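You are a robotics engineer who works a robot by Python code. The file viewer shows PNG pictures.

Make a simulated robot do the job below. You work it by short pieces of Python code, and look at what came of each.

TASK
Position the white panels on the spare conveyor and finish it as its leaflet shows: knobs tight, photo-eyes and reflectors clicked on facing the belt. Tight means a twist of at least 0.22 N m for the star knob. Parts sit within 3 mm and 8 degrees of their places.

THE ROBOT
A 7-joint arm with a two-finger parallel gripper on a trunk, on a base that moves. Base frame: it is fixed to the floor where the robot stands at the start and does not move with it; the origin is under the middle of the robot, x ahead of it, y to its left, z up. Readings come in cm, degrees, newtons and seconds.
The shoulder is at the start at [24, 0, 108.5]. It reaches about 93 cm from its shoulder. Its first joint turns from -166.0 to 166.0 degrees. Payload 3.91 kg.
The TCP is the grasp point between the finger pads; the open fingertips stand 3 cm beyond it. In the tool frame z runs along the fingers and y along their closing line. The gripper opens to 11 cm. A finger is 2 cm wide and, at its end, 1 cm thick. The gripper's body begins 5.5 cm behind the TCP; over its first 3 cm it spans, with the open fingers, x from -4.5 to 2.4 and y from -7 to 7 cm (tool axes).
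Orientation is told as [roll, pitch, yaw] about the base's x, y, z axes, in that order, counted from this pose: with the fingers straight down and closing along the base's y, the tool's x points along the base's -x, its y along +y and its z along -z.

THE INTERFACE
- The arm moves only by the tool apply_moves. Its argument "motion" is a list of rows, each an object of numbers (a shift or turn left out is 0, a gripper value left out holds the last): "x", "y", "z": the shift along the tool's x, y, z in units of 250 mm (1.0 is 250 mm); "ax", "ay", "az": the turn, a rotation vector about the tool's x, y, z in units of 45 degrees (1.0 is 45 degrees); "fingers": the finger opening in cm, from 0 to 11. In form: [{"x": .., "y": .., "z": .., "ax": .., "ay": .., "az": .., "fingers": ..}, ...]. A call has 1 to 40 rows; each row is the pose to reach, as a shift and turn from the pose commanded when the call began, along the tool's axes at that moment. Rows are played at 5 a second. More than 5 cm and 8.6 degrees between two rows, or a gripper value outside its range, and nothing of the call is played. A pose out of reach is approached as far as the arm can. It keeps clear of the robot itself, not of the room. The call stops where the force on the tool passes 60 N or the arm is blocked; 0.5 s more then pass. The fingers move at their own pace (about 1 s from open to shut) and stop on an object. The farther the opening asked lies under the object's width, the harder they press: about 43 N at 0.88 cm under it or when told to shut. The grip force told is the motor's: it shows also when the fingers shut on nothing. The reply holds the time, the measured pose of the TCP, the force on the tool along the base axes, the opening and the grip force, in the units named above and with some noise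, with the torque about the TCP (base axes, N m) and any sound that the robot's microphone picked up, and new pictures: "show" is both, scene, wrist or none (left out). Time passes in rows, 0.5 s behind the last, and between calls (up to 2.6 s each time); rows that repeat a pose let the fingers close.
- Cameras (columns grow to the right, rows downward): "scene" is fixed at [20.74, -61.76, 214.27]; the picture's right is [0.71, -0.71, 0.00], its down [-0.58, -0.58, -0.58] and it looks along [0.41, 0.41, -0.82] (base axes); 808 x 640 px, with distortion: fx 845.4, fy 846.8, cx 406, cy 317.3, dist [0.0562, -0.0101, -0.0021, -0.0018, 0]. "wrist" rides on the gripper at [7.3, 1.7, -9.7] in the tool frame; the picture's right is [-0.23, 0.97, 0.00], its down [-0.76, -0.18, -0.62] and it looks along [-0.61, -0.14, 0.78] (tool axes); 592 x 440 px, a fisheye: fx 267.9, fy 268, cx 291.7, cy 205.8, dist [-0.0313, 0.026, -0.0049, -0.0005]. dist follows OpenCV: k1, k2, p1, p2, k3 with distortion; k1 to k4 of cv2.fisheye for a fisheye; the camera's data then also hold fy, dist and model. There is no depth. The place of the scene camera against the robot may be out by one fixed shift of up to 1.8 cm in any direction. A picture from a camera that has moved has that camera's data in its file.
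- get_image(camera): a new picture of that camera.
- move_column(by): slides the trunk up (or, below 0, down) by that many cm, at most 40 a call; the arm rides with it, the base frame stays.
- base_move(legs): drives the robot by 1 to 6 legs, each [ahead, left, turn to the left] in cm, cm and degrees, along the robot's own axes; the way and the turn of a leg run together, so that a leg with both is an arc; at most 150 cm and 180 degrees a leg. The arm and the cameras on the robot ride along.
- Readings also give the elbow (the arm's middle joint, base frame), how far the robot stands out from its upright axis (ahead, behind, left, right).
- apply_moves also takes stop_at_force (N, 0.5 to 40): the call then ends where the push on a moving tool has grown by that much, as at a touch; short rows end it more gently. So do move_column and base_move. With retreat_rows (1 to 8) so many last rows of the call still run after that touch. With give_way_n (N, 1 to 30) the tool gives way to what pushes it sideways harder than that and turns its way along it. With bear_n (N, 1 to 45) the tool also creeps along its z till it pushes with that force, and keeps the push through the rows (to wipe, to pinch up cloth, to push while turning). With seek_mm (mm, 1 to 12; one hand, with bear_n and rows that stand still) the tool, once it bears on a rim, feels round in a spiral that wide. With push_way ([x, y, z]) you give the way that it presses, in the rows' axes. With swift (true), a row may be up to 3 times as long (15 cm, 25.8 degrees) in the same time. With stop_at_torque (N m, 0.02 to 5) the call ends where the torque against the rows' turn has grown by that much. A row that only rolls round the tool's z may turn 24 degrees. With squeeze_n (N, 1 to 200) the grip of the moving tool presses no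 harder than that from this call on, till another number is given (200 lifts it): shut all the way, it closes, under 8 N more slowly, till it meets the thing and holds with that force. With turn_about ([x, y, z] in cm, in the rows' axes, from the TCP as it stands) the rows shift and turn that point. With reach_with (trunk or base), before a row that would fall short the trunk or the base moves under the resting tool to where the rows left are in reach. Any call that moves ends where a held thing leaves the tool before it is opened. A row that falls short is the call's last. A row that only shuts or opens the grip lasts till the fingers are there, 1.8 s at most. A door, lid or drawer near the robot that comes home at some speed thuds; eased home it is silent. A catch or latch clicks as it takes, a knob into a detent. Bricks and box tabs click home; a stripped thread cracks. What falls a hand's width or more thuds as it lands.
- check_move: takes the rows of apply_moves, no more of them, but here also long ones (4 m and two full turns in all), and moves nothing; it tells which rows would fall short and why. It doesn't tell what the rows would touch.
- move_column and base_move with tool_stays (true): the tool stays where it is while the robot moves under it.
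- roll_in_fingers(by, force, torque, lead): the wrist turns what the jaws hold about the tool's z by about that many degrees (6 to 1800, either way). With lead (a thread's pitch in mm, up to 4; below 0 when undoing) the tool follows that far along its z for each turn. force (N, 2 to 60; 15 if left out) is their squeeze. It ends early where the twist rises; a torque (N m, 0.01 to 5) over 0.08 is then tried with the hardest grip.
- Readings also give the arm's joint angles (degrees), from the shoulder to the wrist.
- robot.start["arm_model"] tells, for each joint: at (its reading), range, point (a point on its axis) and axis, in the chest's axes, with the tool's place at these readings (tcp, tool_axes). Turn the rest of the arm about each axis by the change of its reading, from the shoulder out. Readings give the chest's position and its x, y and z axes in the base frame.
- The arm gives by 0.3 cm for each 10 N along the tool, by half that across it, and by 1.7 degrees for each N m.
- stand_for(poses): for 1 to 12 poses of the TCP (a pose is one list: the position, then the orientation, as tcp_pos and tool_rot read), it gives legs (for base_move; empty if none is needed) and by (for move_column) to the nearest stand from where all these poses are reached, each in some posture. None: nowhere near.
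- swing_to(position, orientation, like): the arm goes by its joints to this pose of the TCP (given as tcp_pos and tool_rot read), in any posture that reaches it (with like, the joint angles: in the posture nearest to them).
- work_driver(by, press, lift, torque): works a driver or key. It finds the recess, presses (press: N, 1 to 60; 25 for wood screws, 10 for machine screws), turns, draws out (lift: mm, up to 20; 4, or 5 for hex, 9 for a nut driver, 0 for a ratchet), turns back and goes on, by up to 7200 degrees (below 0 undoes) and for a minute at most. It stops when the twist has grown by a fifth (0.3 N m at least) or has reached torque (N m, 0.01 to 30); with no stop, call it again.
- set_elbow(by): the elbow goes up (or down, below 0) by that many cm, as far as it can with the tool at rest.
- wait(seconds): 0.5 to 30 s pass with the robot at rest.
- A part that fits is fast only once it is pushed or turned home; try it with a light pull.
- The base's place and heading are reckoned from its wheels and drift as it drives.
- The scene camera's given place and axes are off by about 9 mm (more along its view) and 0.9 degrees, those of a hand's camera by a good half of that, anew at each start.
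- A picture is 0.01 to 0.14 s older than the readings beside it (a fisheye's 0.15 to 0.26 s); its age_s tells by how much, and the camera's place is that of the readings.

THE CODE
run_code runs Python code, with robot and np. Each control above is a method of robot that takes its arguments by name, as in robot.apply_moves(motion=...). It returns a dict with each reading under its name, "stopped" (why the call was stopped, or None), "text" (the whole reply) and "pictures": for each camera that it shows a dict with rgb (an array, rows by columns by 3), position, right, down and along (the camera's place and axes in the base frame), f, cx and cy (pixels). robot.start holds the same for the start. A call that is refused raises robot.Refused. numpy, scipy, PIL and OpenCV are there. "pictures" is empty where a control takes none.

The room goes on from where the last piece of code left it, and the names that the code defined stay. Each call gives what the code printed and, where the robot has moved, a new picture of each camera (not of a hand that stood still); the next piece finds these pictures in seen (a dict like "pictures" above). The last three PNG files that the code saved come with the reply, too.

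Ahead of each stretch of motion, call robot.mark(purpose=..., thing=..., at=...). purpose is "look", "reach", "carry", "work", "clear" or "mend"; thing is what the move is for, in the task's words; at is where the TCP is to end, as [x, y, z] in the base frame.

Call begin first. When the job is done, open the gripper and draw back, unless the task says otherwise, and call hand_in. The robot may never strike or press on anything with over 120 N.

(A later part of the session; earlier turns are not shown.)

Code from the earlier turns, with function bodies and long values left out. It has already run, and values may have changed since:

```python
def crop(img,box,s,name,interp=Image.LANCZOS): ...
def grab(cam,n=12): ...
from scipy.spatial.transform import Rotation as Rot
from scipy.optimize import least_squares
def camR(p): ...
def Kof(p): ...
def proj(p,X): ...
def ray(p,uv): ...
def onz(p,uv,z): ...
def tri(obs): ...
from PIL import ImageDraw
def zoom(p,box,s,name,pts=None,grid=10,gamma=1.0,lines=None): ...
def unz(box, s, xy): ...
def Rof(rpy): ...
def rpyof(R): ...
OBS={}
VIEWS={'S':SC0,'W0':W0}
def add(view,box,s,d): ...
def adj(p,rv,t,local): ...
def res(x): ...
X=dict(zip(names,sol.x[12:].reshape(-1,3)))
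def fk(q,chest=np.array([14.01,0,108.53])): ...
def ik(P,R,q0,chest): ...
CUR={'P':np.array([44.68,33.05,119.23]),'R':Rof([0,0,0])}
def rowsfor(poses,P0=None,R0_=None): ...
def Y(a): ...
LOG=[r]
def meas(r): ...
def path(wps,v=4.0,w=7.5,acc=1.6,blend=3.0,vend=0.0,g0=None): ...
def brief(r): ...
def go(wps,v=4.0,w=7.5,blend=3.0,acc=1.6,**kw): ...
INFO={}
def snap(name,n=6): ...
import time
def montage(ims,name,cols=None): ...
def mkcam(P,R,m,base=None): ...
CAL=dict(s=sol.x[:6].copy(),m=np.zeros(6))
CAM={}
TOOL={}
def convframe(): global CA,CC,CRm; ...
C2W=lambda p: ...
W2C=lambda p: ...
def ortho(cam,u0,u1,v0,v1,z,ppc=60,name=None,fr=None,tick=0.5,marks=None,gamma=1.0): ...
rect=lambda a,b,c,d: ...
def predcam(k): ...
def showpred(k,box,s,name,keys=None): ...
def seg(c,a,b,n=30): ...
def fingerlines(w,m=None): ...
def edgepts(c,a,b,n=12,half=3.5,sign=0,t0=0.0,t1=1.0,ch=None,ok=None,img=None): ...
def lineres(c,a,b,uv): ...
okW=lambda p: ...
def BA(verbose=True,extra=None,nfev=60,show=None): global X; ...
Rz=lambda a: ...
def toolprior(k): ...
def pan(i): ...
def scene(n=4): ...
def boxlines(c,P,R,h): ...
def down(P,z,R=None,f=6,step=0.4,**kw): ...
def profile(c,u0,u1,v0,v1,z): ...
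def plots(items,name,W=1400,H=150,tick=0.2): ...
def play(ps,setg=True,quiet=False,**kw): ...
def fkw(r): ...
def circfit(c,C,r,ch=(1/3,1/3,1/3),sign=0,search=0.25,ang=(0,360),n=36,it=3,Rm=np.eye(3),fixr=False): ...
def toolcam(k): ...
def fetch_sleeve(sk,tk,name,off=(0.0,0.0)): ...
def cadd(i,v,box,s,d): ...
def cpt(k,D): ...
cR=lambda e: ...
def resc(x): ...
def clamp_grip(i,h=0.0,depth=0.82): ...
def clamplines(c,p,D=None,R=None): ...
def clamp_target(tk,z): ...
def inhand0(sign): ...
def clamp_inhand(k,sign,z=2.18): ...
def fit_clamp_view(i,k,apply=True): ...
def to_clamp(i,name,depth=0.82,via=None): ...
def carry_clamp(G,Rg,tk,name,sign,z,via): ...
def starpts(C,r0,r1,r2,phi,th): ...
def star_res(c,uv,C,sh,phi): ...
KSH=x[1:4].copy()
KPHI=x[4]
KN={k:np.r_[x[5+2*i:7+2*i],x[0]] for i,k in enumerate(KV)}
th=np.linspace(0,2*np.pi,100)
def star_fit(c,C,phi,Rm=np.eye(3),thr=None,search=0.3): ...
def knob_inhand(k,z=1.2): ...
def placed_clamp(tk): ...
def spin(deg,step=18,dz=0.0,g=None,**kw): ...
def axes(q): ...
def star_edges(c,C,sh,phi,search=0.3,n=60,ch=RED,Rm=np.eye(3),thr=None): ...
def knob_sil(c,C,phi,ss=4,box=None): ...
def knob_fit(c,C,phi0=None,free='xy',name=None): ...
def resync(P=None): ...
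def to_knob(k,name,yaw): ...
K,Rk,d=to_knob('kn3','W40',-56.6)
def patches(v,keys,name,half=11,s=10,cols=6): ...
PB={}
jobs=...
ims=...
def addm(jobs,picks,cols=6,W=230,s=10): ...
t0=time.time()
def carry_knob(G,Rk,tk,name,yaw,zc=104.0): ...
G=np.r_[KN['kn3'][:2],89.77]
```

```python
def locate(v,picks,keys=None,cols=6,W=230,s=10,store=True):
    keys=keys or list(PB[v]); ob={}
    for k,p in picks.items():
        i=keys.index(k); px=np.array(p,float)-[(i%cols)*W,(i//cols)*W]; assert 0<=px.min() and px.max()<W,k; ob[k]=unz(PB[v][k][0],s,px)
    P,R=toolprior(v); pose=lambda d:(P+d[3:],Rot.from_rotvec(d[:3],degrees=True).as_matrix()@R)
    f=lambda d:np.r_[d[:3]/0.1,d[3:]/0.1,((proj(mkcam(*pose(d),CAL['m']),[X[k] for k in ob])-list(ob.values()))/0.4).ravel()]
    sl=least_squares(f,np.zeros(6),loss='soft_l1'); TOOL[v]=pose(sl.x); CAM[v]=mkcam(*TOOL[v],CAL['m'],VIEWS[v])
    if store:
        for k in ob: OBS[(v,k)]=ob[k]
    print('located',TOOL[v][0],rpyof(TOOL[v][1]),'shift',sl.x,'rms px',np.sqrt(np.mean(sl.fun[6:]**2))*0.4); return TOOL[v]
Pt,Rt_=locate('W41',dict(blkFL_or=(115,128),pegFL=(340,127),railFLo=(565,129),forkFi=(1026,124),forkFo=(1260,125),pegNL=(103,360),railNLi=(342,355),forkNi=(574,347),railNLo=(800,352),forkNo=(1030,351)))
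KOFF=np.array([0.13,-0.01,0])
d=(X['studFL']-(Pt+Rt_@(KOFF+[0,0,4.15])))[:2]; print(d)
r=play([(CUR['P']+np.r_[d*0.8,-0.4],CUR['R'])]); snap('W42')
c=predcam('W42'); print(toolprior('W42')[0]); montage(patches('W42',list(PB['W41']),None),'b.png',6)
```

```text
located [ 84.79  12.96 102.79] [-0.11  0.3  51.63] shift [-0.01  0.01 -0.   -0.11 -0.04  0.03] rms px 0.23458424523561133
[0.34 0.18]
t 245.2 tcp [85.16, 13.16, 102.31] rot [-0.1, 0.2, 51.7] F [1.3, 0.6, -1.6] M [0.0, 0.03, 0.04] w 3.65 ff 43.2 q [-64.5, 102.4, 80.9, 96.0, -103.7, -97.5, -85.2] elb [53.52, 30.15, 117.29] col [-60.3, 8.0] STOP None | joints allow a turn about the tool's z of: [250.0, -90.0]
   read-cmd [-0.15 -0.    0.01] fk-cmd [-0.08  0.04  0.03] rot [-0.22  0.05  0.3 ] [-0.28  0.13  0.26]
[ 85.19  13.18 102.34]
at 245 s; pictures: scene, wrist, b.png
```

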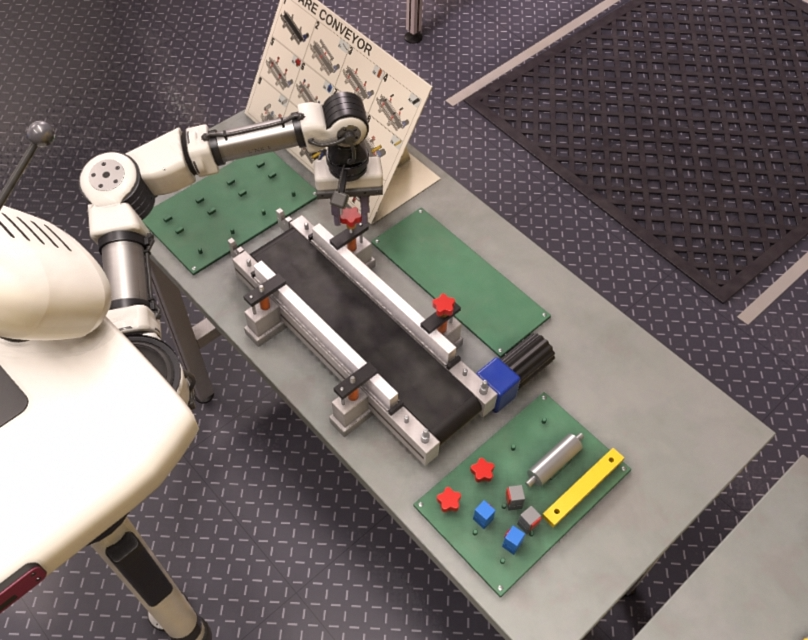

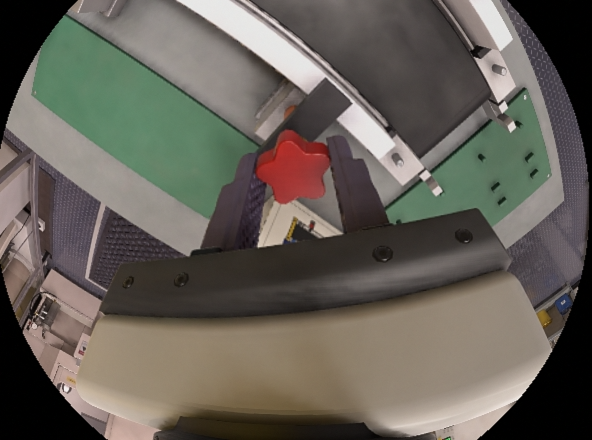

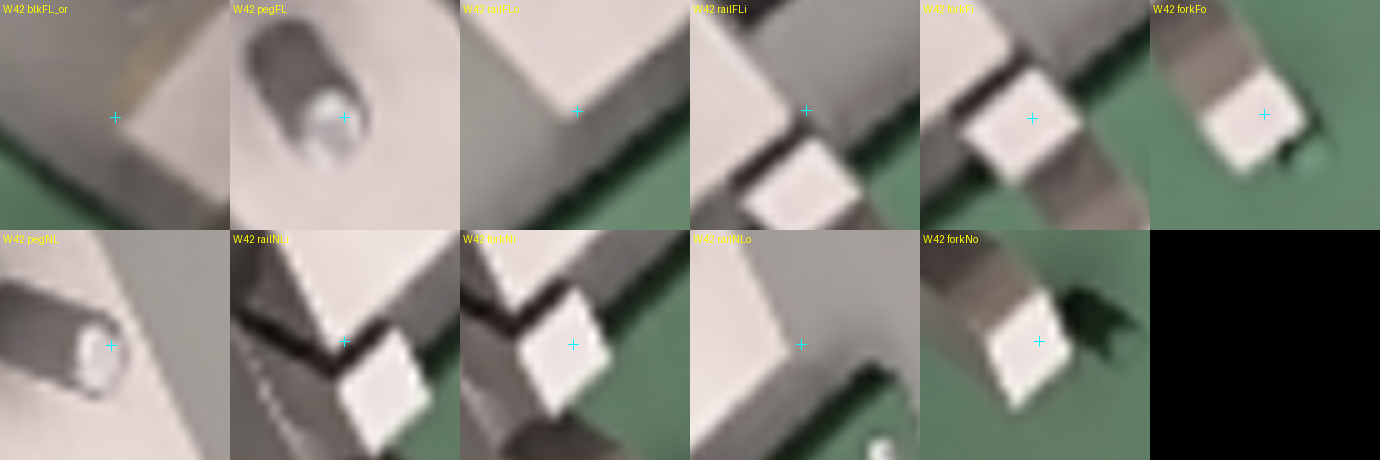

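```python
def start_knob(tk,koff,deg,corr=(0,0)):
    r=down(CUR['P'][:2]+corr,100.9,f=4,step=0.25)
    z=(meas(r)[0][2]+fkw(r)[0][2])/2; print('touch z',z); assert z<101.5,'not over the stud'
    robot.mark(purpose='work',thing='star knob',at=[round(X[tk][0],1),round(X[tk][1],1),100.7])
    A=CUR['P']+CUR['R']@koff
    r=spin(deg,bear_n=5,stop_at_torque=0.15,turn_about=[float(v) for v in koff])
    CUR['P']=np.r_[(A-CUR['R']@koff)[:2],CUR['P'][2]]
    return np.r_[A[:2],CUR['P'][2]],r
A,r=start_knob('studFL',KOFF,216,(0.02,-0.03)); print(A)
snap('W43'); INFO['W43']['nocmd']=True; ct=toolcam('W43'); ct['up']=-1; print(knob_fit(ct,[0,0,1.2],None,name='a.png'))
```

```text
t 246.8 tcp [85.18, 13.1, 101.34] rot [-0.1, 0.2, 51.6] F [-3.1, 2.3, 0.2] M [0.05, -0.07, 0.01] w 3.65 ff 43.3 q [-64.6, 101.6, 81.5, 96.7, -102.8, -97.0, -85.5] elb [53.27, 30.26, 116.96] col [-60.5, 7.8] STOP stopped in row 6: the force on the tool changed by as much as was asked; the commanded pose now lies on the row's line, as far along as the tool got | joints allow a turn about the tool's z of: [250.0, -90.0] | stopped in row 6: the force on the tool changed by as much as was asked; the commanded pose now lies on the row's line, as far along as the tool got
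   read-cmd [-0.15 -0.03 -0.02] fk-cmd [-0.15  0.04  0.02] rot [-0.22  0.05  0.2 ] [-0.12  0.17  0.23]
touch z 101.35652614199924
t 249.7 tcp [84.86, 12.95, 101.16] rot [-0.1, 0.2, -164.0] F [-3.7, 2.1, 4.4] M [0.05, 0.0, 0.03] w 3.65 ff 43.0 q [-61.3, 88.2, 69.5, 97.5, -90.7, -110.6, 127.9] elb [55.83, 30.12, 109.58] col [-60.5, 7.8] STOP None | joints allow a turn about the tool's z of: [40.0, -300.0]
   fk [ 84.99  12.99 101.34] CUR [ 85.33  13.13 101.25] [   0.     0.  -164.6]
[ 85.26  13.02 101.25]
(array([ 0.15, -0.02,  1.2 ]), np.float64(0.5827600407243178), np.float64(51.7))
at 250 s; pictures: scene, wrist, a.png
```

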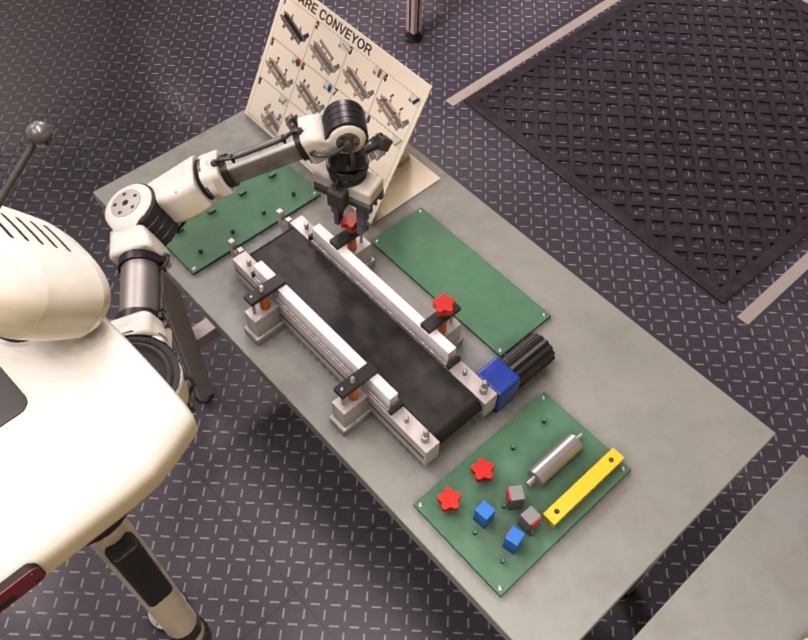

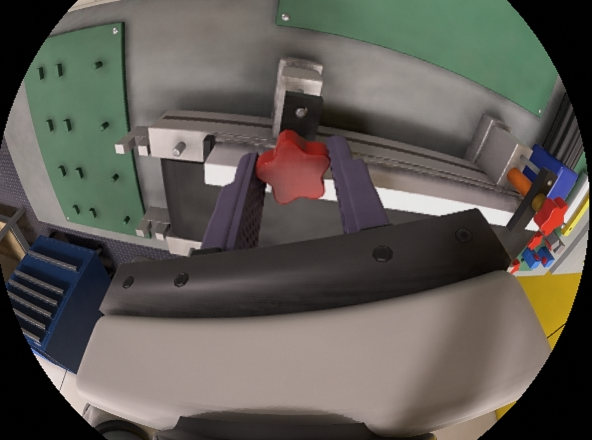

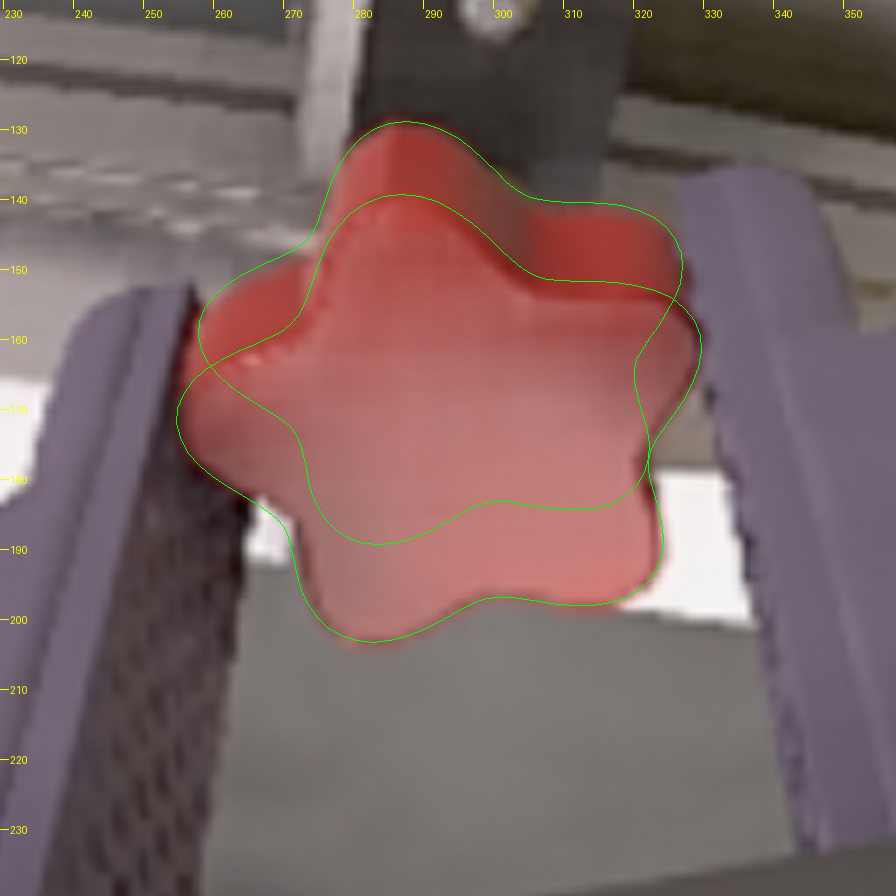

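```python
def stroke(A,deg,g,dz=0.0,step=21,**kw):
    """first row sets the grip (and centres on the axis A), the rest roll about the tool's z"""
    n=int(np.ceil(abs(deg)/step)); R=CUR['R']; A=np.array(A,float)
    d=R.T@(A-CUR['P'])/25; base=dict(x=float(d[0]),y=float(d[1]),fingers=float(g))
    rows=[dict(base,z=float(d[2]))]
    if np.linalg.norm(d)>1e-6: rows=[dict(fingers=float(g))]+rows
    rows+=[dict(base,z=float(d[2]+dz*i/n/25),az=float(deg*i/n/45)) for i in range(1,n+1)]
    r=robot.apply_moves(motion=rows,**kw); LOG.append(r); brief(r); CUR['g']=g
    if r['stopped']: resync(A)
    else: CUR['P']=A-[0,0,dz]; CUR['R']=Rz(-deg)@R
    return r
def run_down(A,strokes,deg=252):
    A=np.array(A,float); tot=0
    for i in range(strokes):
        r=stroke(A,-deg,4.6,step=23); assert not r['stopped']
        r=stroke(A,deg,3.2,dz=0.125*deg/360,stop_at_torque=0.15); A=CUR['P'].copy()
        if r['stopped']: print('stopped in stroke',i); break
        tot+=deg
    return A,tot
A,tot=run_down([85.13,13.06,101.2],4); print(A,tot)
snap('W44'); INFO['W44']['nocmd']=True; print(knob_fit(predcam('W44'),np.r_[X['studFL'][:2],99.6],free='z',name='a.png'))
```

```text
t 253.4 tcp [85.03, 12.92, 101.12] rot [0.1, 0.1, 87.7] F [0.2, -0.5, 0.3] M [-0.04, 0.01, 0.0] w 4.56 ff 0.2 q [-65.5, 109.4, 88.4, 97.3, -109.6, -89.2, -119.8] elb [52.73, 28.99, 121.03] col [-60.5, 7.8] STOP None | joints allow a turn about the tool's z of: [290.0, -60.0]
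t 256.8 tcp [84.99, 13.02, 101.03] rot [0.0, 0.2, -164.4] F [2.7, 0.7, 3.2] M [-0.02, 0.05, 0.04] w 3.7 ff 22.9 q [-63.9, 96.4, 77.5, 97.4, -98.0, -101.3, 129.2] elb [54.19, 30.43, 113.78] col [-60.5, 7.8] STOP None | joints allow a turn about the tool's z of: [40.0, -310.0]
t 260.6 tcp [84.97, 13.04, 100.97] rot [0.0, 0.1, 88.0] F [-0.4, -0.4, 0.1] M [-0.04, 0.01, 0.0] w 4.57 ff 0.0 q [-65.5, 108.7, 88.0, 97.4, -108.8, -89.5, -120.2] elb [52.97, 29.49, 120.56] col [-60.6, 7.6] STOP None | joints allow a turn about the tool's z of: [290.0, -60.0]
t 263.9 tcp [85.06, 13.07, 100.89] rot [0.1, 0.0, -164.3] F [0.9, -0.4, 2.6] M [0.0, 0.08, -0.01] w 3.69 ff 21.4 q [-64.0, 96.5, 77.8, 97.5, -98.2, -101.1, 129.1] elb [54.1, 30.2, 113.57] col [-60.6, 7.6] STOP None | joints allow a turn about the tool's z of: [40.0, -310.0]
t 266.9 tcp [85.02, 13.08, 100.93] rot [0.1, 0.1, 88.1] F [-0.2, -0.6, 0.8] M [-0.01, -0.03, 0.0] w 4.59 ff 0.0 q [-65.4, 108.1, 87.5, 97.3, -108.4, -90.2, -120.4] elb [52.82, 29.6, 120.24] col [-60.6, 7.6] STOP None | joints allow a turn about the tool's z of: [290.0, -60.0]
t 270.4 tcp [85.06, 13.07, 100.88] rot [0.1, 0.1, -164.6] F [1.1, 3.2, 3.7] M [0.0, 0.03, 0.04] w 3.68 ff 21.3 q [-64.2, 97.8, 78.7, 97.4, -99.3, -99.9, 129.6] elb [53.92, 30.43, 114.55] col [-60.6, 7.6] STOP None | joints allow a turn about the tool's z of: [40.0, -310.0]
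t 274.2 tcp [85.08, 13.08, 100.85] rot [0.1, 0.3, 88.0] F [-0.2, 0.5, -0.2] M [-0.02, 0.02, 0.02] w 4.59 ff 0.2 q [-65.3, 107.6, 87.3, 97.2, -108.2, -90.4, -120.4] elb [52.9, 29.5, 120.07] col [-60.4, 7.8] STOP None | joints allow a turn about the tool's z of: [290.0, -60.0]
t 277.5 tcp [85.01, 12.96, 100.75] rot [-0.1, 0.1, -164.5] F [3.6, 2.4, 2.3] M [0.19, 0.11, 0.0] w 3.67 ff 20.9 q [-64.4, 98.8, 79.8, 97.5, -100.1, -98.8, 129.7] elb [53.82, 30.35, 115.04] col [-60.4, 7.8] STOP None | joints allow a turn about the tool's z of: [40.0, -310.0]
[ 85.13  13.06 100.85] 1008
(array([85.04, 13.01, 99.75]), np.float64(15.456360262831181), np.float64(93.3))
at 277 s; pictures: scene, wrist, a.png
```

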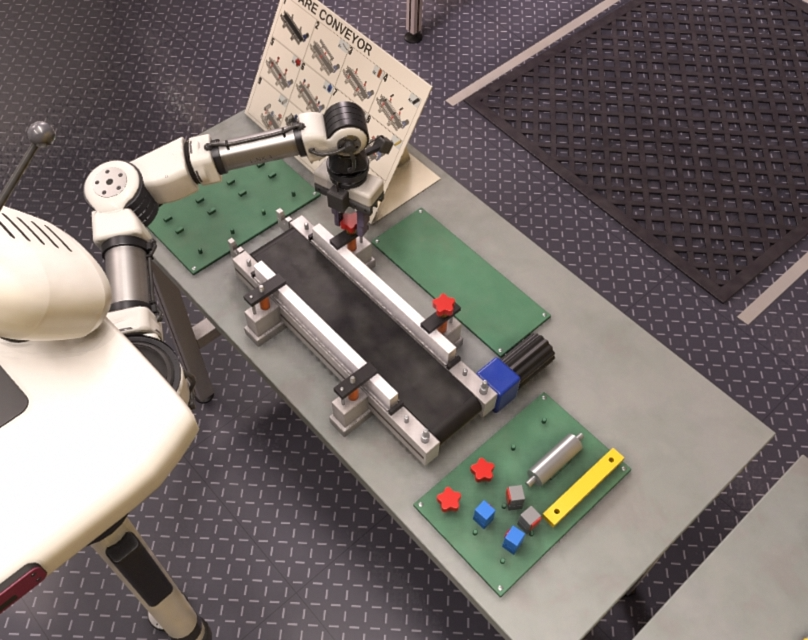

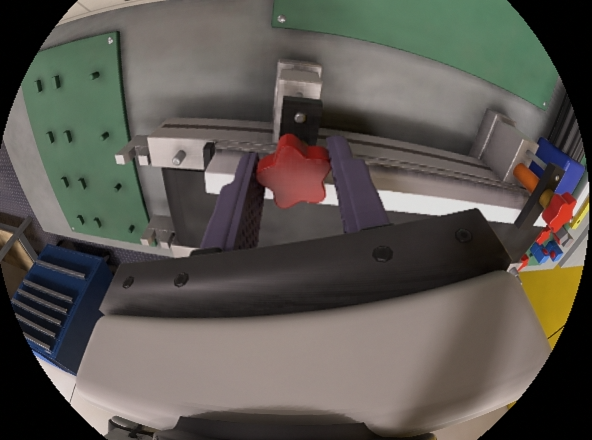

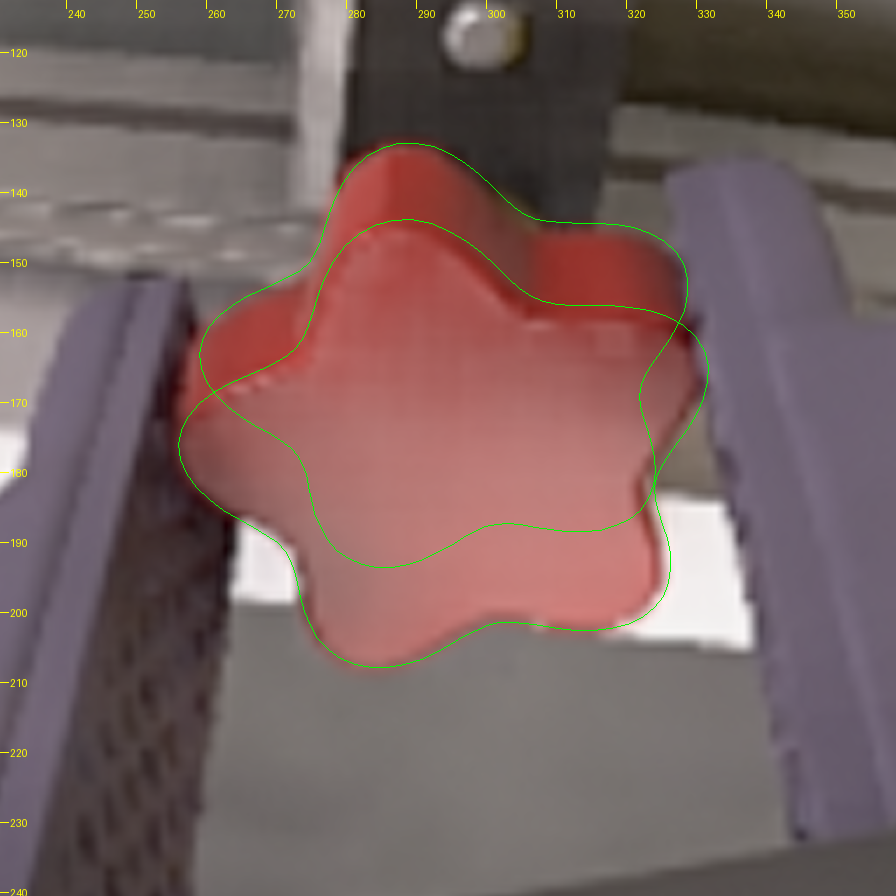

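```python
def tighten(A,back=252):
    r=stroke(A,-back,4.6,step=23)
    r=robot.roll_in_fingers(by=720,force=15,torque=0.3,lead=1.25); LOG.append(r); brief(r)
    Pm,Rm=meas(r); Pf,Rf=fkw(r)
    CUR['P']=(Pm+Pf)/2; CUR['R']=Rot.from_matrix([Rm,Rf]).mean().as_matrix(); CUR['g']=r['grip_width']; print(CUR['P'],rpyof(CUR['R']))
    return r
r=tighten(A)
snap('W45'); INFO['W45']['nocmd']=True; print(knob_fit(predcam('W45'),np.r_[X['studFL'][:2],99.6],free='z',name='a.png'))
```

```text
t 281.2 tcp [85.13, 12.95, 100.73] rot [0.2, 0.1, 87.5] F [0.3, -0.2, -0.5] M [-0.04, -0.01, 0.0] w 4.6 ff 0.1 q [-65.2, 109.4, 88.9, 97.3, -109.4, -88.7, -119.7] elb [52.61, 29.29, 120.82] col [-60.4, 7.8] STOP None | joints allow a turn about the tool's z of: [290.0, -60.0]
t 299.1 tcp [85.0, 13.07, 100.73] rot [-0.1, 0.2, -109.7] F [0.6, -0.7, 0.3] M [-0.01, 0.01, 0.0] w 5.74 ff 0.0 q [-60.7, 86.1, 68.3, 97.5, -88.7, -112.0, 73.8] elb [55.67, 29.79, 107.83] col [-60.4, 7.9] STOP the twist at the wrist rose to the torque asked for | mean force: [-0.17, 0.04, 0.33] | fingers rolled: 236.0 | strokes: 3
[ 85.05  13.04 100.63] [  -0.03    0.15 -109.7 ]
(array([85.04, 13.01, 99.51]), np.float64(68.23944713902944), np.float64(57.9))
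at 299 s; pictures: scene, wrist, a.png
```

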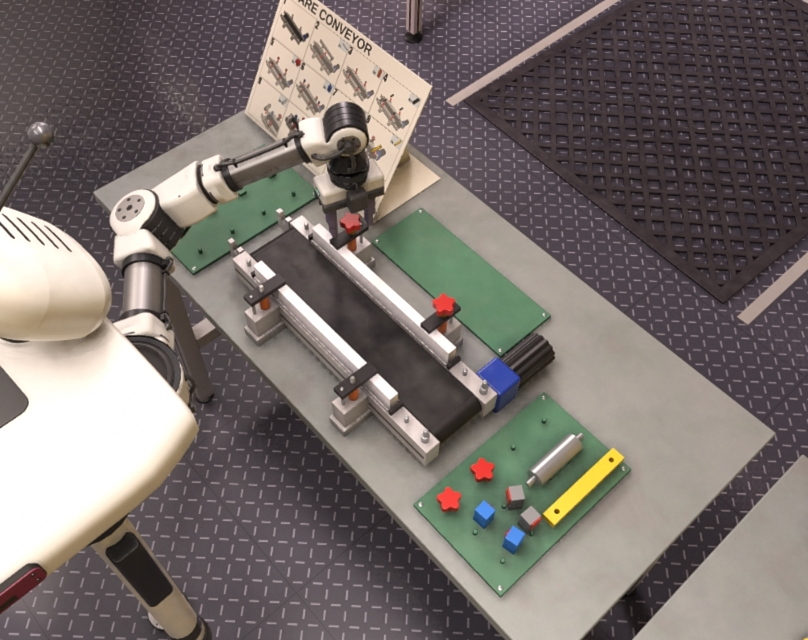

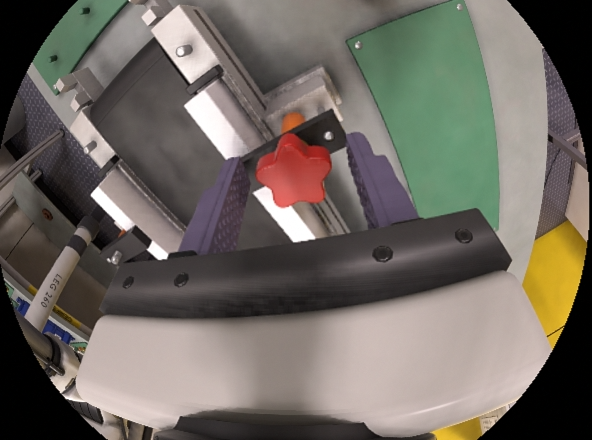

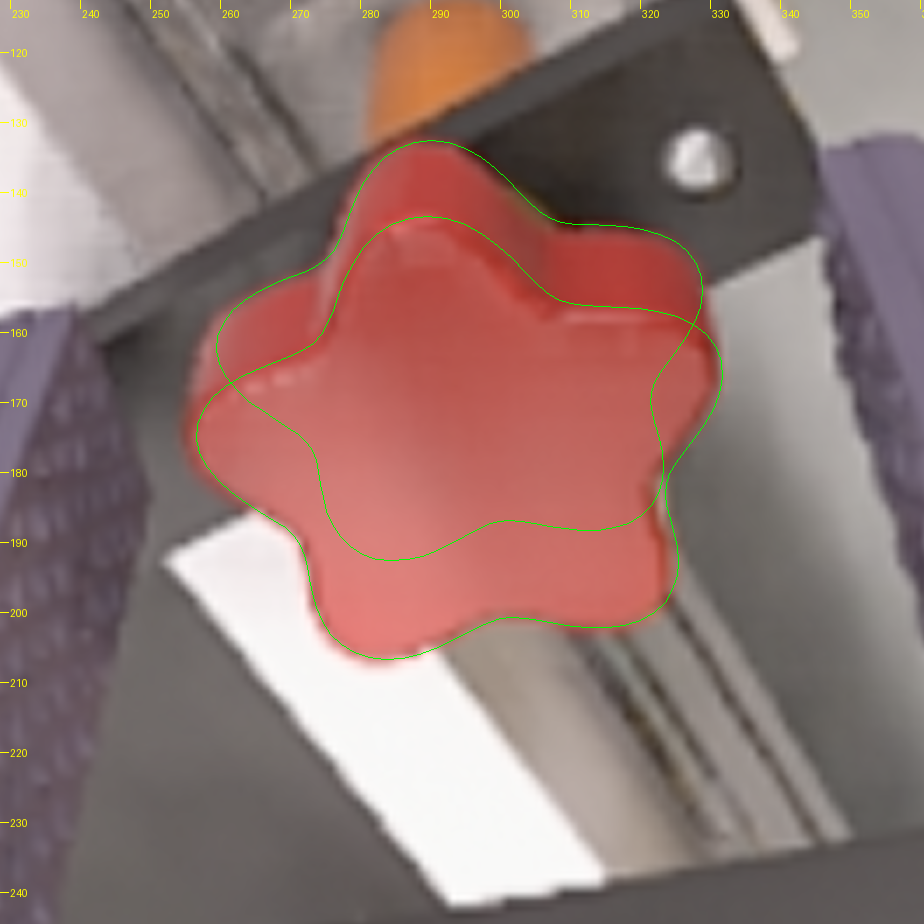

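```python
def to_knob(k,name,yaw):
    P,R=CUR['P'].copy(),CUR['R']; K=KN[k]; Rk=Y(yaw); y0=rpyof(R)[2]; dy=(y0-yaw+180)%360-180
    wps=[([P[0],P[1],104.5],Y(y0),5.7),([K[0],K[1]+2.5,103],Y(yaw+np.clip(dy,-6,6)),5.1),([K[0],K[1],94.5],Rk,5.1)]
    t=robot.check_move(motion=rowsfor(wps+[([K[0],K[1],89.7],Rk)]))['text']; print(t); assert 'every row' in t
    robot.mark(purpose='reach',thing='star knob',at=[round(K[0],1),round(K[1],1),89.8])
    go(wps,blend=3); snap(name)
    c=predcam(name); o=knob_fit(c,K,KPHI,name='b.png'); print('knob-map',o[0]-K,o[1:],'tool-cmd',toolprior(name)[0]-CUR['P'])
    return K,Rk,o[0]-K-(toolprior(name)[0]-CUR['P'])
K,Rk,d=to_knob('kn2','W46',-56.6)
T=X['studNL']
for y in (15.4,51.4,87.4):
    seq=[([K[0],K[1],104],Rk),([T[0],T[1],104],Y(y)),([T[0],T[1],101],Y(y))]+[([T[0],T[1],101],Y(y-a)) for a in(90,180,216,252)]
    rows=rowsfor(seq); print(y,robot.check_move(motion=rows)['text'])
```

```text
every row is in reach
t 303.2 tcp [71.01, -32.98, 94.62] rot [0.1, 0.0, -56.7] F [-0.5, 0.2, 0.3] M [0.01, -0.02, -0.01] w 5.11 ff 0.0 q [-11.0, 101.9, 89.8, 106.2, -101.4, -86.9, -38.3] elb [70.85, 3.28, 116.57] col [-60.4, 7.9] STOP None | joints allow a turn about the tool's z of: [210.0, -140.0]
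   read-cmd [ 0.01 -0.1   0.12] fk-cmd [-0.01 -0.1  -0.02] rot [ 0.05 -0.08 -0.1 ] [-0.01 -0.09 -0.13]
knob-map [ 0.1  -0.06  0.  ] (np.float64(51.44865616295074), np.float64(4.1)) tool-cmd [-0.   -0.06  0.04]
15.4 would fall short: row 7 (row 7: joint 6, 7 at its end (1 is at the shoulder); short by 0.2 cm and 15.0 degrees; another posture of the arm reaches the last pose; with reach_with the robot looks for a place from which the rows are in reach)
51.4 every row is in reach
87.4 every row is in reach
at 303 s; pictures: scene, wrist, b.png
```

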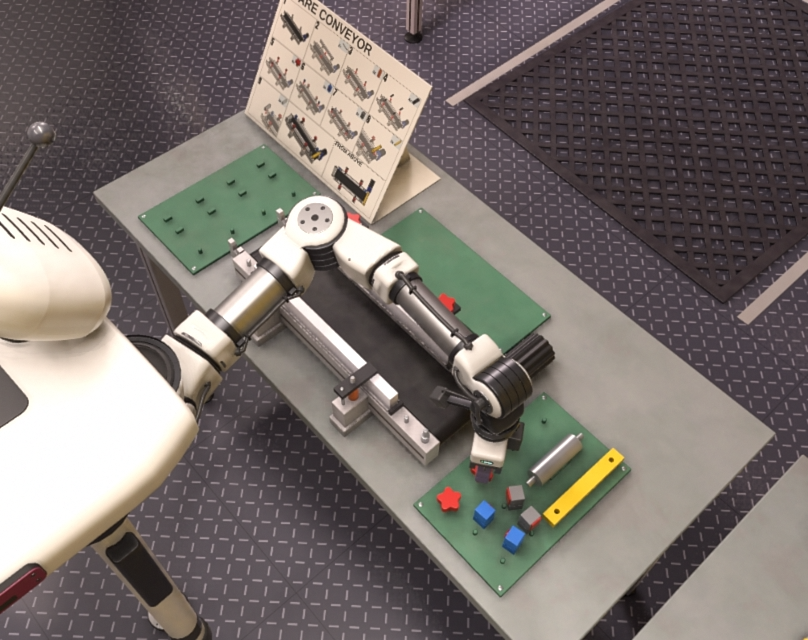

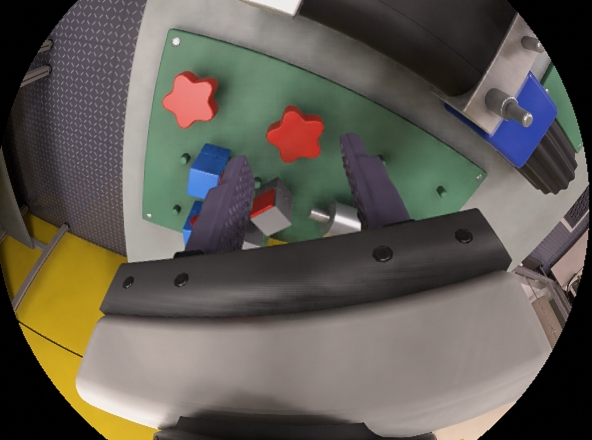

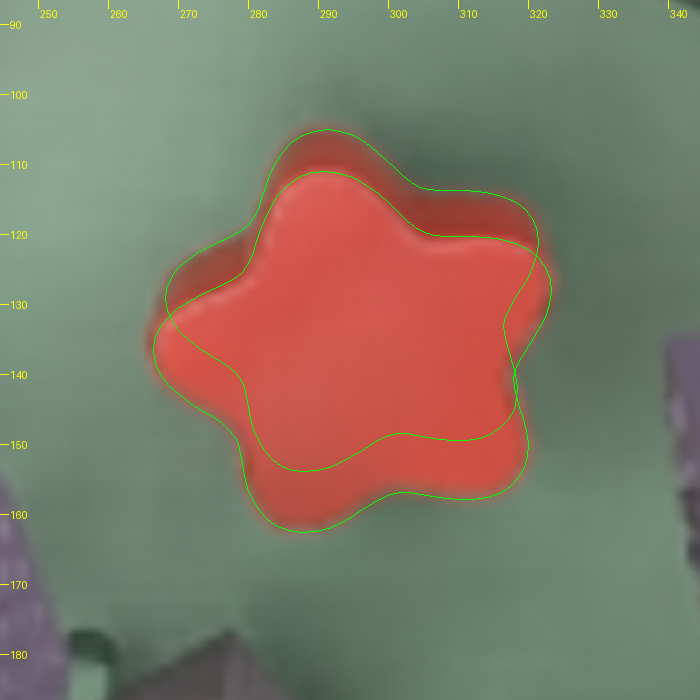

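```python
G=np.r_[K[:2]+[0.03,0.03],89.77]
o=carry_knob(G,Rk,'studNL','W47',51.4,zc=104.0)
```

```text
t 304.7 tcp [70.98, -32.96, 89.81] rot [0.1, 0.0, -56.3] F [0.1, 0.0, -0.1] M [0.02, 0.02, -0.01] w 4.99 ff 0.0 q [-10.8, 98.3, 94.4, 107.0, -96.6, -83.5, -39.3] elb [71.28, 2.87, 114.06] col [-60.4, 7.9] STOP None | joints allow a turn about the tool's z of: [210.0, -140.0]
   read-cmd [-0.05 -0.11  0.04] fk-cmd [0.1  0.04 0.02] rot [ 0.06 -0.08  0.3 ] [ 0.07 -0.1   0.27]
t 305.5 tcp [70.98, -32.96, 89.82] rot [0.1, 0.0, -56.3] F [0.6, 0.2, 0.6] M [-0.01, 0.01, -0.01] w 3.66 ff 43.0 q [-10.8, 98.3, 94.4, 107.0, -96.6, -83.5, -39.3] elb [71.28, 2.87, 114.06] col [-60.4, 7.9] STOP None | mean force: [-0.08, 0.24, 0.57] | joints allow a turn about the tool's z of: [210.0, -140.0]
   read-cmd [-0.05 -0.11  0.05] fk-cmd [0.1  0.04 0.02] rot [ 0.06 -0.08  0.3 ] [ 0.07 -0.1   0.27]
every row is in reach
t 309.9 tcp [64.95, 13.79, 102.53] rot [-0.3, 0.1, 51.5] F [-1.0, -0.7, -0.9] M [-0.02, 0.02, 0.03] w 3.66 ff 42.8 q [-94.5, 102.6, 69.7, 132.2, -113.1, -95.7, -92.8] elb [35.92, 35.11, 118.03] col [-60.4, 7.9] STOP None | joints allow a turn about the tool's z of: [270.0, -50.0]
   read-cmd [-0.1  -0.06 -0.17] fk-cmd [ 0.   -0.03  0.05] rot [-0.27 -0.17  0.1 ] [-0.25 -0.17  0.09]
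in hand (array([-0.01, -0.03,  1.2 ]), np.float64(0.7342053638099778), np.float64(44.5)) tool [ 65.02  13.82 102.66] cmd [ 65.05  13.85 102.7 ] stud [65.05 13.85 97.68]
at 310 s; pictures: scene, wrist, a.png, b.png
```

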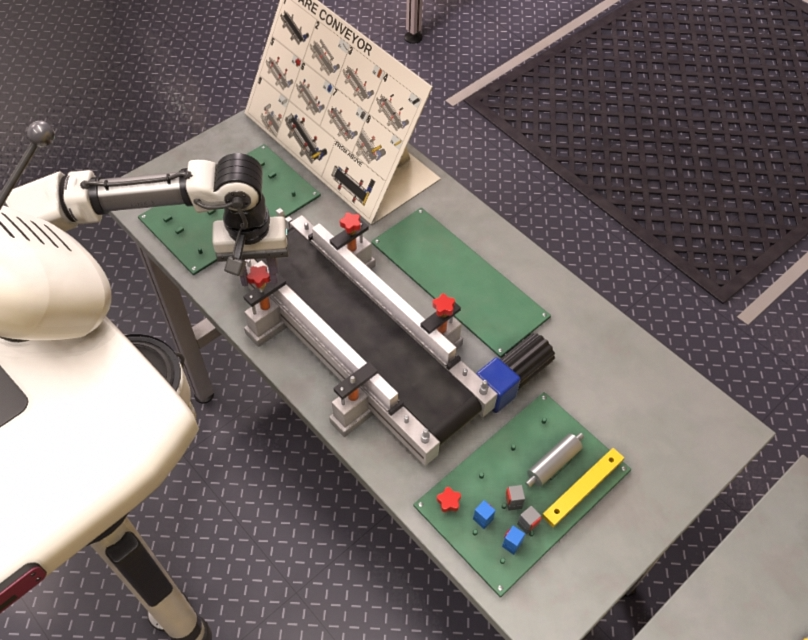

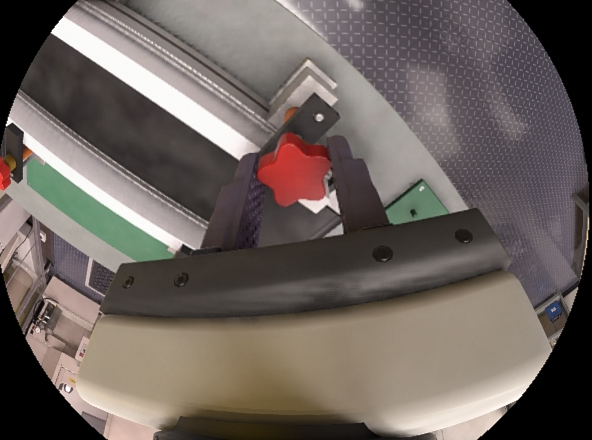

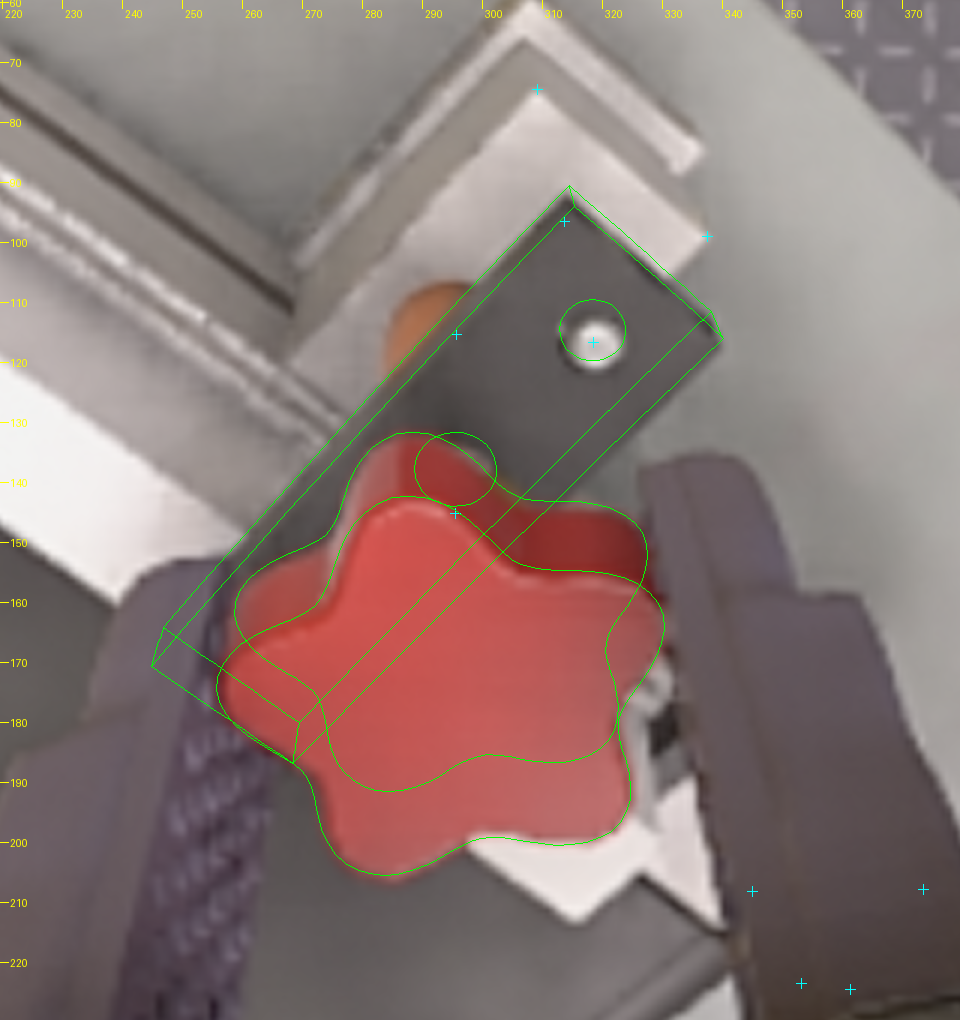

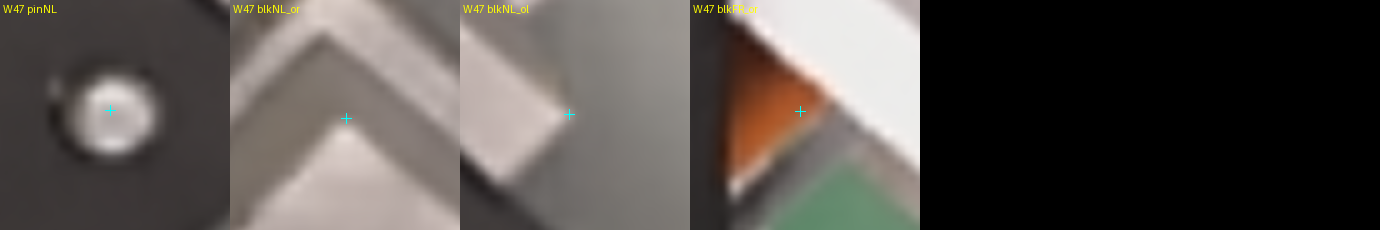

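```python
A,r=start_knob('studNL',np.array([0.0,0.0,0.0]),216,(0.03,0.04)); print(A)
F=np.array(r['force'][:2]); assert np.abs(F).max()<10 and not r['stopped']
A[:2]+=0.015*F
A,tot=run_down(A,4); print(A,tot)
r=tighten(A)
snap('W48'); INFO['W48']['nocmd']=True; print(knob_fit(predcam('W48'),np.r_[X['studNL'][:2],99.6],free='z',name='a.png'))
```

```text
t 312.1 tcp [65.08, 13.89, 101.31] rot [-0.1, 0.2, 51.6] F [0.1, -0.8, 0.7] M [0.04, 0.05, 0.02] w 3.66 ff 43.6 q [-94.4, 101.6, 71.5, 132.9, -111.2, -95.0, -93.0] elb [35.91, 35.12, 117.05] col [-60.5, 7.7] STOP stopped in row 8: the force on the tool changed by as much as was asked; the commanded pose now lies on the row's line, as far along as the tool got | joints allow a turn about the tool's z of: [270.0, -60.0] | stopped in row 8: the force on the tool changed by as much as was asked; the commanded pose now lies on the row's line, as far along as the tool got
   read-cmd [-0.   -0.   -0.06] fk-cmd [0.05 0.01 0.06] rot [-0.22  0.05  0.2 ] [-0.2  -0.11  0.1 ]
touch z 101.37358791939658
t 315.0 tcp [65.08, 13.84, 101.24] rot [-0.1, 0.1, -164.5] F [0.7, -0.1, 3.6] M [0.04, -0.01, 0.04] w 3.66 ff 42.6 q [-85.6, 81.1, 62.1, 133.0, -103.0, -116.4, 116.2] elb [41.46, 35.66, 105.12] col [-60.5, 7.7] STOP None | joints allow a turn about the tool's z of: [50.0, -230.0]
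   fk [ 65.12  13.92 101.32] CUR [ 65.08  13.89 101.28] [   0.     0.  -164.6]
[ 65.08  13.89 101.28]
t 318.3 tcp [65.09, 13.85, 101.12] rot [-0.1, -0.1, 87.9] F [-0.5, -0.5, -0.6] M [-0.01, 0.02, 0.04] w 4.57 ff 0.1 q [-96.3, 108.2, 74.5, 133.2, -113.6, -88.5, -127.0] elb [34.92, 33.72, 120.92] col [-60.5, 7.7] STOP None | joints allow a turn about the tool's z of: [300.0, -20.0]
t 321.8 tcp [65.07, 13.85, 100.94] rot [0.1, -0.1, -164.7] F [1.0, -0.2, -0.6] M [-0.02, -0.01, 0.02] w 3.7 ff 22.5 q [-92.8, 97.4, 70.0, 132.9, -109.3, -99.4, 121.5] elb [36.87, 35.22, 114.54] col [-60.5, 7.7] STOP None | joints allow a turn about the tool's z of: [50.0, -100.0]
t 324.9 tcp [65.03, 13.9, 101.02] rot [0.0, -0.2, 87.7] F [-0.1, -0.5, 0.4] M [-0.01, 0.0, -0.01] w 4.61 ff 0.0 q [-96.3, 108.1, 74.7, 133.3, -113.3, -88.3, -126.9] elb [34.97, 34.15, 121.21] col [-60.5, 7.7] STOP None | joints allow a turn about the tool's z of: [300.0, -20.0]
t 328.1 tcp [65.16, 13.83, 101.0] rot [0.0, -0.1, -164.5] F [-1.6, -0.6, 3.2] M [0.02, 0.03, 0.01] w 3.7 ff 21.1 q [-92.9, 97.7, 70.5, 133.0, -109.2, -98.7, 121.6] elb [36.9, 35.78, 114.56] col [-60.5, 7.7] STOP None | joints allow a turn about the tool's z of: [50.0, -100.0]
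t 331.2 tcp [65.04, 13.87, 100.96] rot [0.0, -0.1, 87.7] F [0.2, 0.5, 1.1] M [-0.02, 0.01, -0.01] w 4.6 ff 0.0 q [-96.3, 108.5, 74.7, 133.2, -113.6, -88.0, -126.8] elb [35.27, 34.01, 121.39] col [-60.5, 7.7] STOP None | joints allow a turn about the tool's z of: [300.0, -20.0]
t 334.7 tcp [65.01, 14.02, 100.92] rot [-0.1, 0.0, -164.4] F [0.8, 0.2, 1.5] M [-0.01, 0.01, -0.05] w 3.67 ff 21.6 q [-93.1, 97.9, 70.8, 133.1, -109.1, -98.3, 121.7] elb [36.66, 35.66, 115.03] col [-60.5, 7.7] STOP None | joints allow a turn about the tool's z of: [50.0, -90.0]
t 337.9 tcp [65.01, 13.91, 100.8] rot [-0.2, -0.1, 87.6] F [0.4, -0.2, 0.3] M [-0.01, 0.04, 0.02] w 4.6 ff 0.1 q [-96.5, 108.6, 75.4, 133.4, -113.3, -87.3, -126.6] elb [35.11, 34.35, 121.47] col [-60.5, 7.7] STOP None | joints allow a turn about the tool's z of: [300.0, -20.0]
t 341.5 tcp [65.08, 13.83, 100.73] rot [0.0, 0.0, -164.5] F [-0.9, 0.6, 0.2] M [-0.01, 0.03, -0.01] w 3.69 ff 21.8 q [-93.2, 97.6, 71.4, 133.4, -108.5, -98.0, 121.6] elb [36.84, 35.64, 114.94] col [-60.5, 7.7] STOP None | joints allow a turn about the tool's z of: [50.0, -90.0]
[ 65.09  13.89 100.93] 1008
t 344.8 tcp [65.13, 13.88, 100.67] rot [0.3, -0.3, 87.6] F [-0.8, -0.1, -0.3] M [-0.01, -0.01, -0.01] w 4.6 ff 0.0 q [-96.4, 109.2, 75.3, 133.2, -113.7, -87.3, -126.4] elb [35.07, 33.89, 121.59] col [-60.5, 7.7] STOP None | joints allow a turn about the tool's z of: [300.0, -20.0]
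t 369.2 tcp [65.15, 13.87, 100.63] rot [0.0, 0.2, -100.1] F [-0.4, -0.4, 0.5] M [0.03, -0.02, 0.04] w 5.74 ff 0.0 q [-87.4, 83.5, 65.1, 133.6, -102.7, -112.4, 52.8] elb [40.18, 35.36, 106.71] col [-60.8, 7.5] STOP the twist at the wrist rose to the torque asked for | mean force: [-0.02, -0.2, 0.08] | fingers rolled: 231.0 | strokes: 3
[ 65.18  13.84 100.62] [   0.06    0.17 -100.14]
(array([65.05, 13.85, 99.54]), np.float64(64.4768037742517), np.float64(56.6))
at 369 s; pictures: scene, wrist, a.png
```

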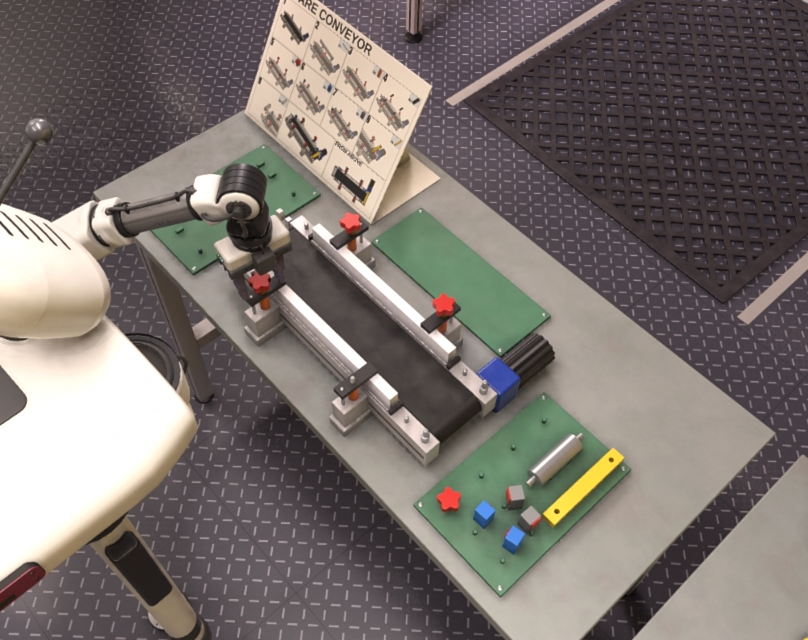

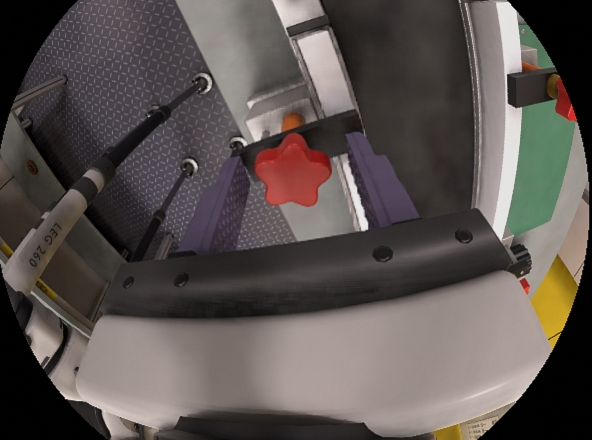

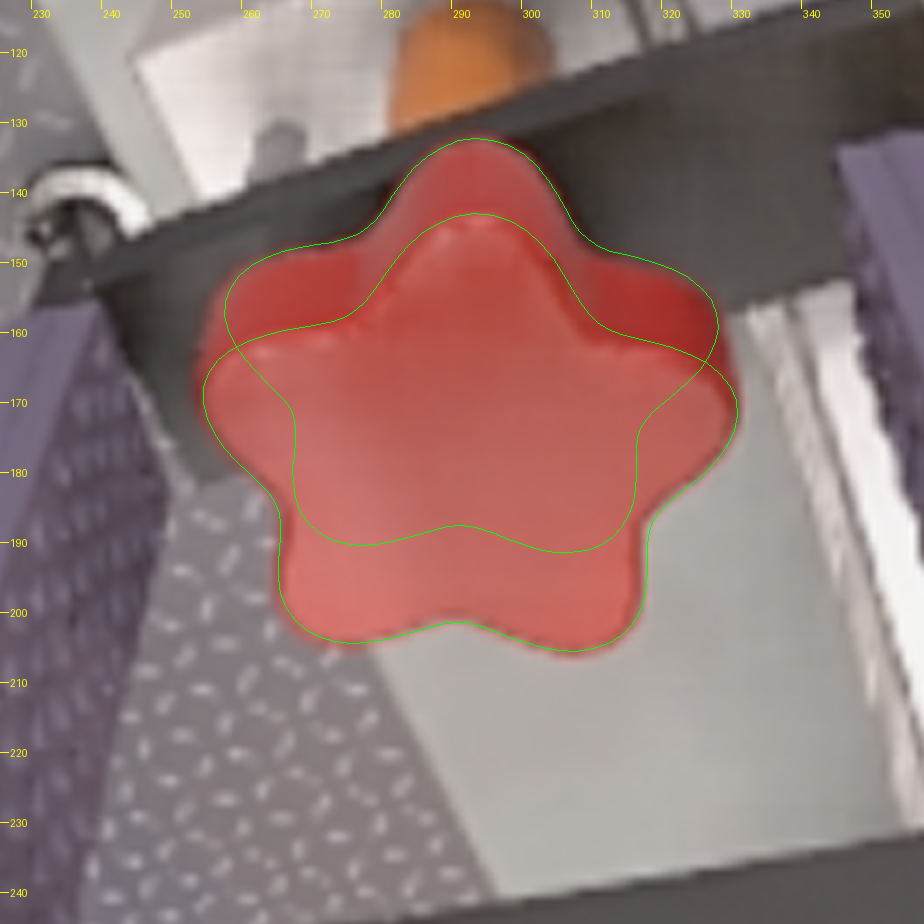

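```python
K,Rk,d=to_knob('kn1','W49',-56.6)
```

```text
every row is in reach
t 373.0 tcp [63.58, -32.44, 94.38] rot [0.2, 0.2, -56.7] F [-0.1, -0.3, 0.6] M [0.03, 0.0, -0.01] w 5.12 ff 0.2 q [-10.5, 102.0, 88.5, 117.5, -101.4, -86.0, -50.2] elb [70.55, 2.98, 116.65] col [-60.8, 7.5] STOP None | joints allow a turn about the tool's z of: [220.0, -130.0]
   read-cmd [ 0.08  0.11 -0.12] fk-cmd [ 0.05  0.07 -0.1 ] rot [ 0.28 -0.06 -0.1 ] [ 0.2  -0.   -0.06]
knob-map [-0.01 -0.06  0.  ] (np.float64(51.60548166114319), np.float64(7.8)) tool-cmd [ 0.01  0.07 -0.09]
at 373 s; pictures: scene, wrist, b.png
```

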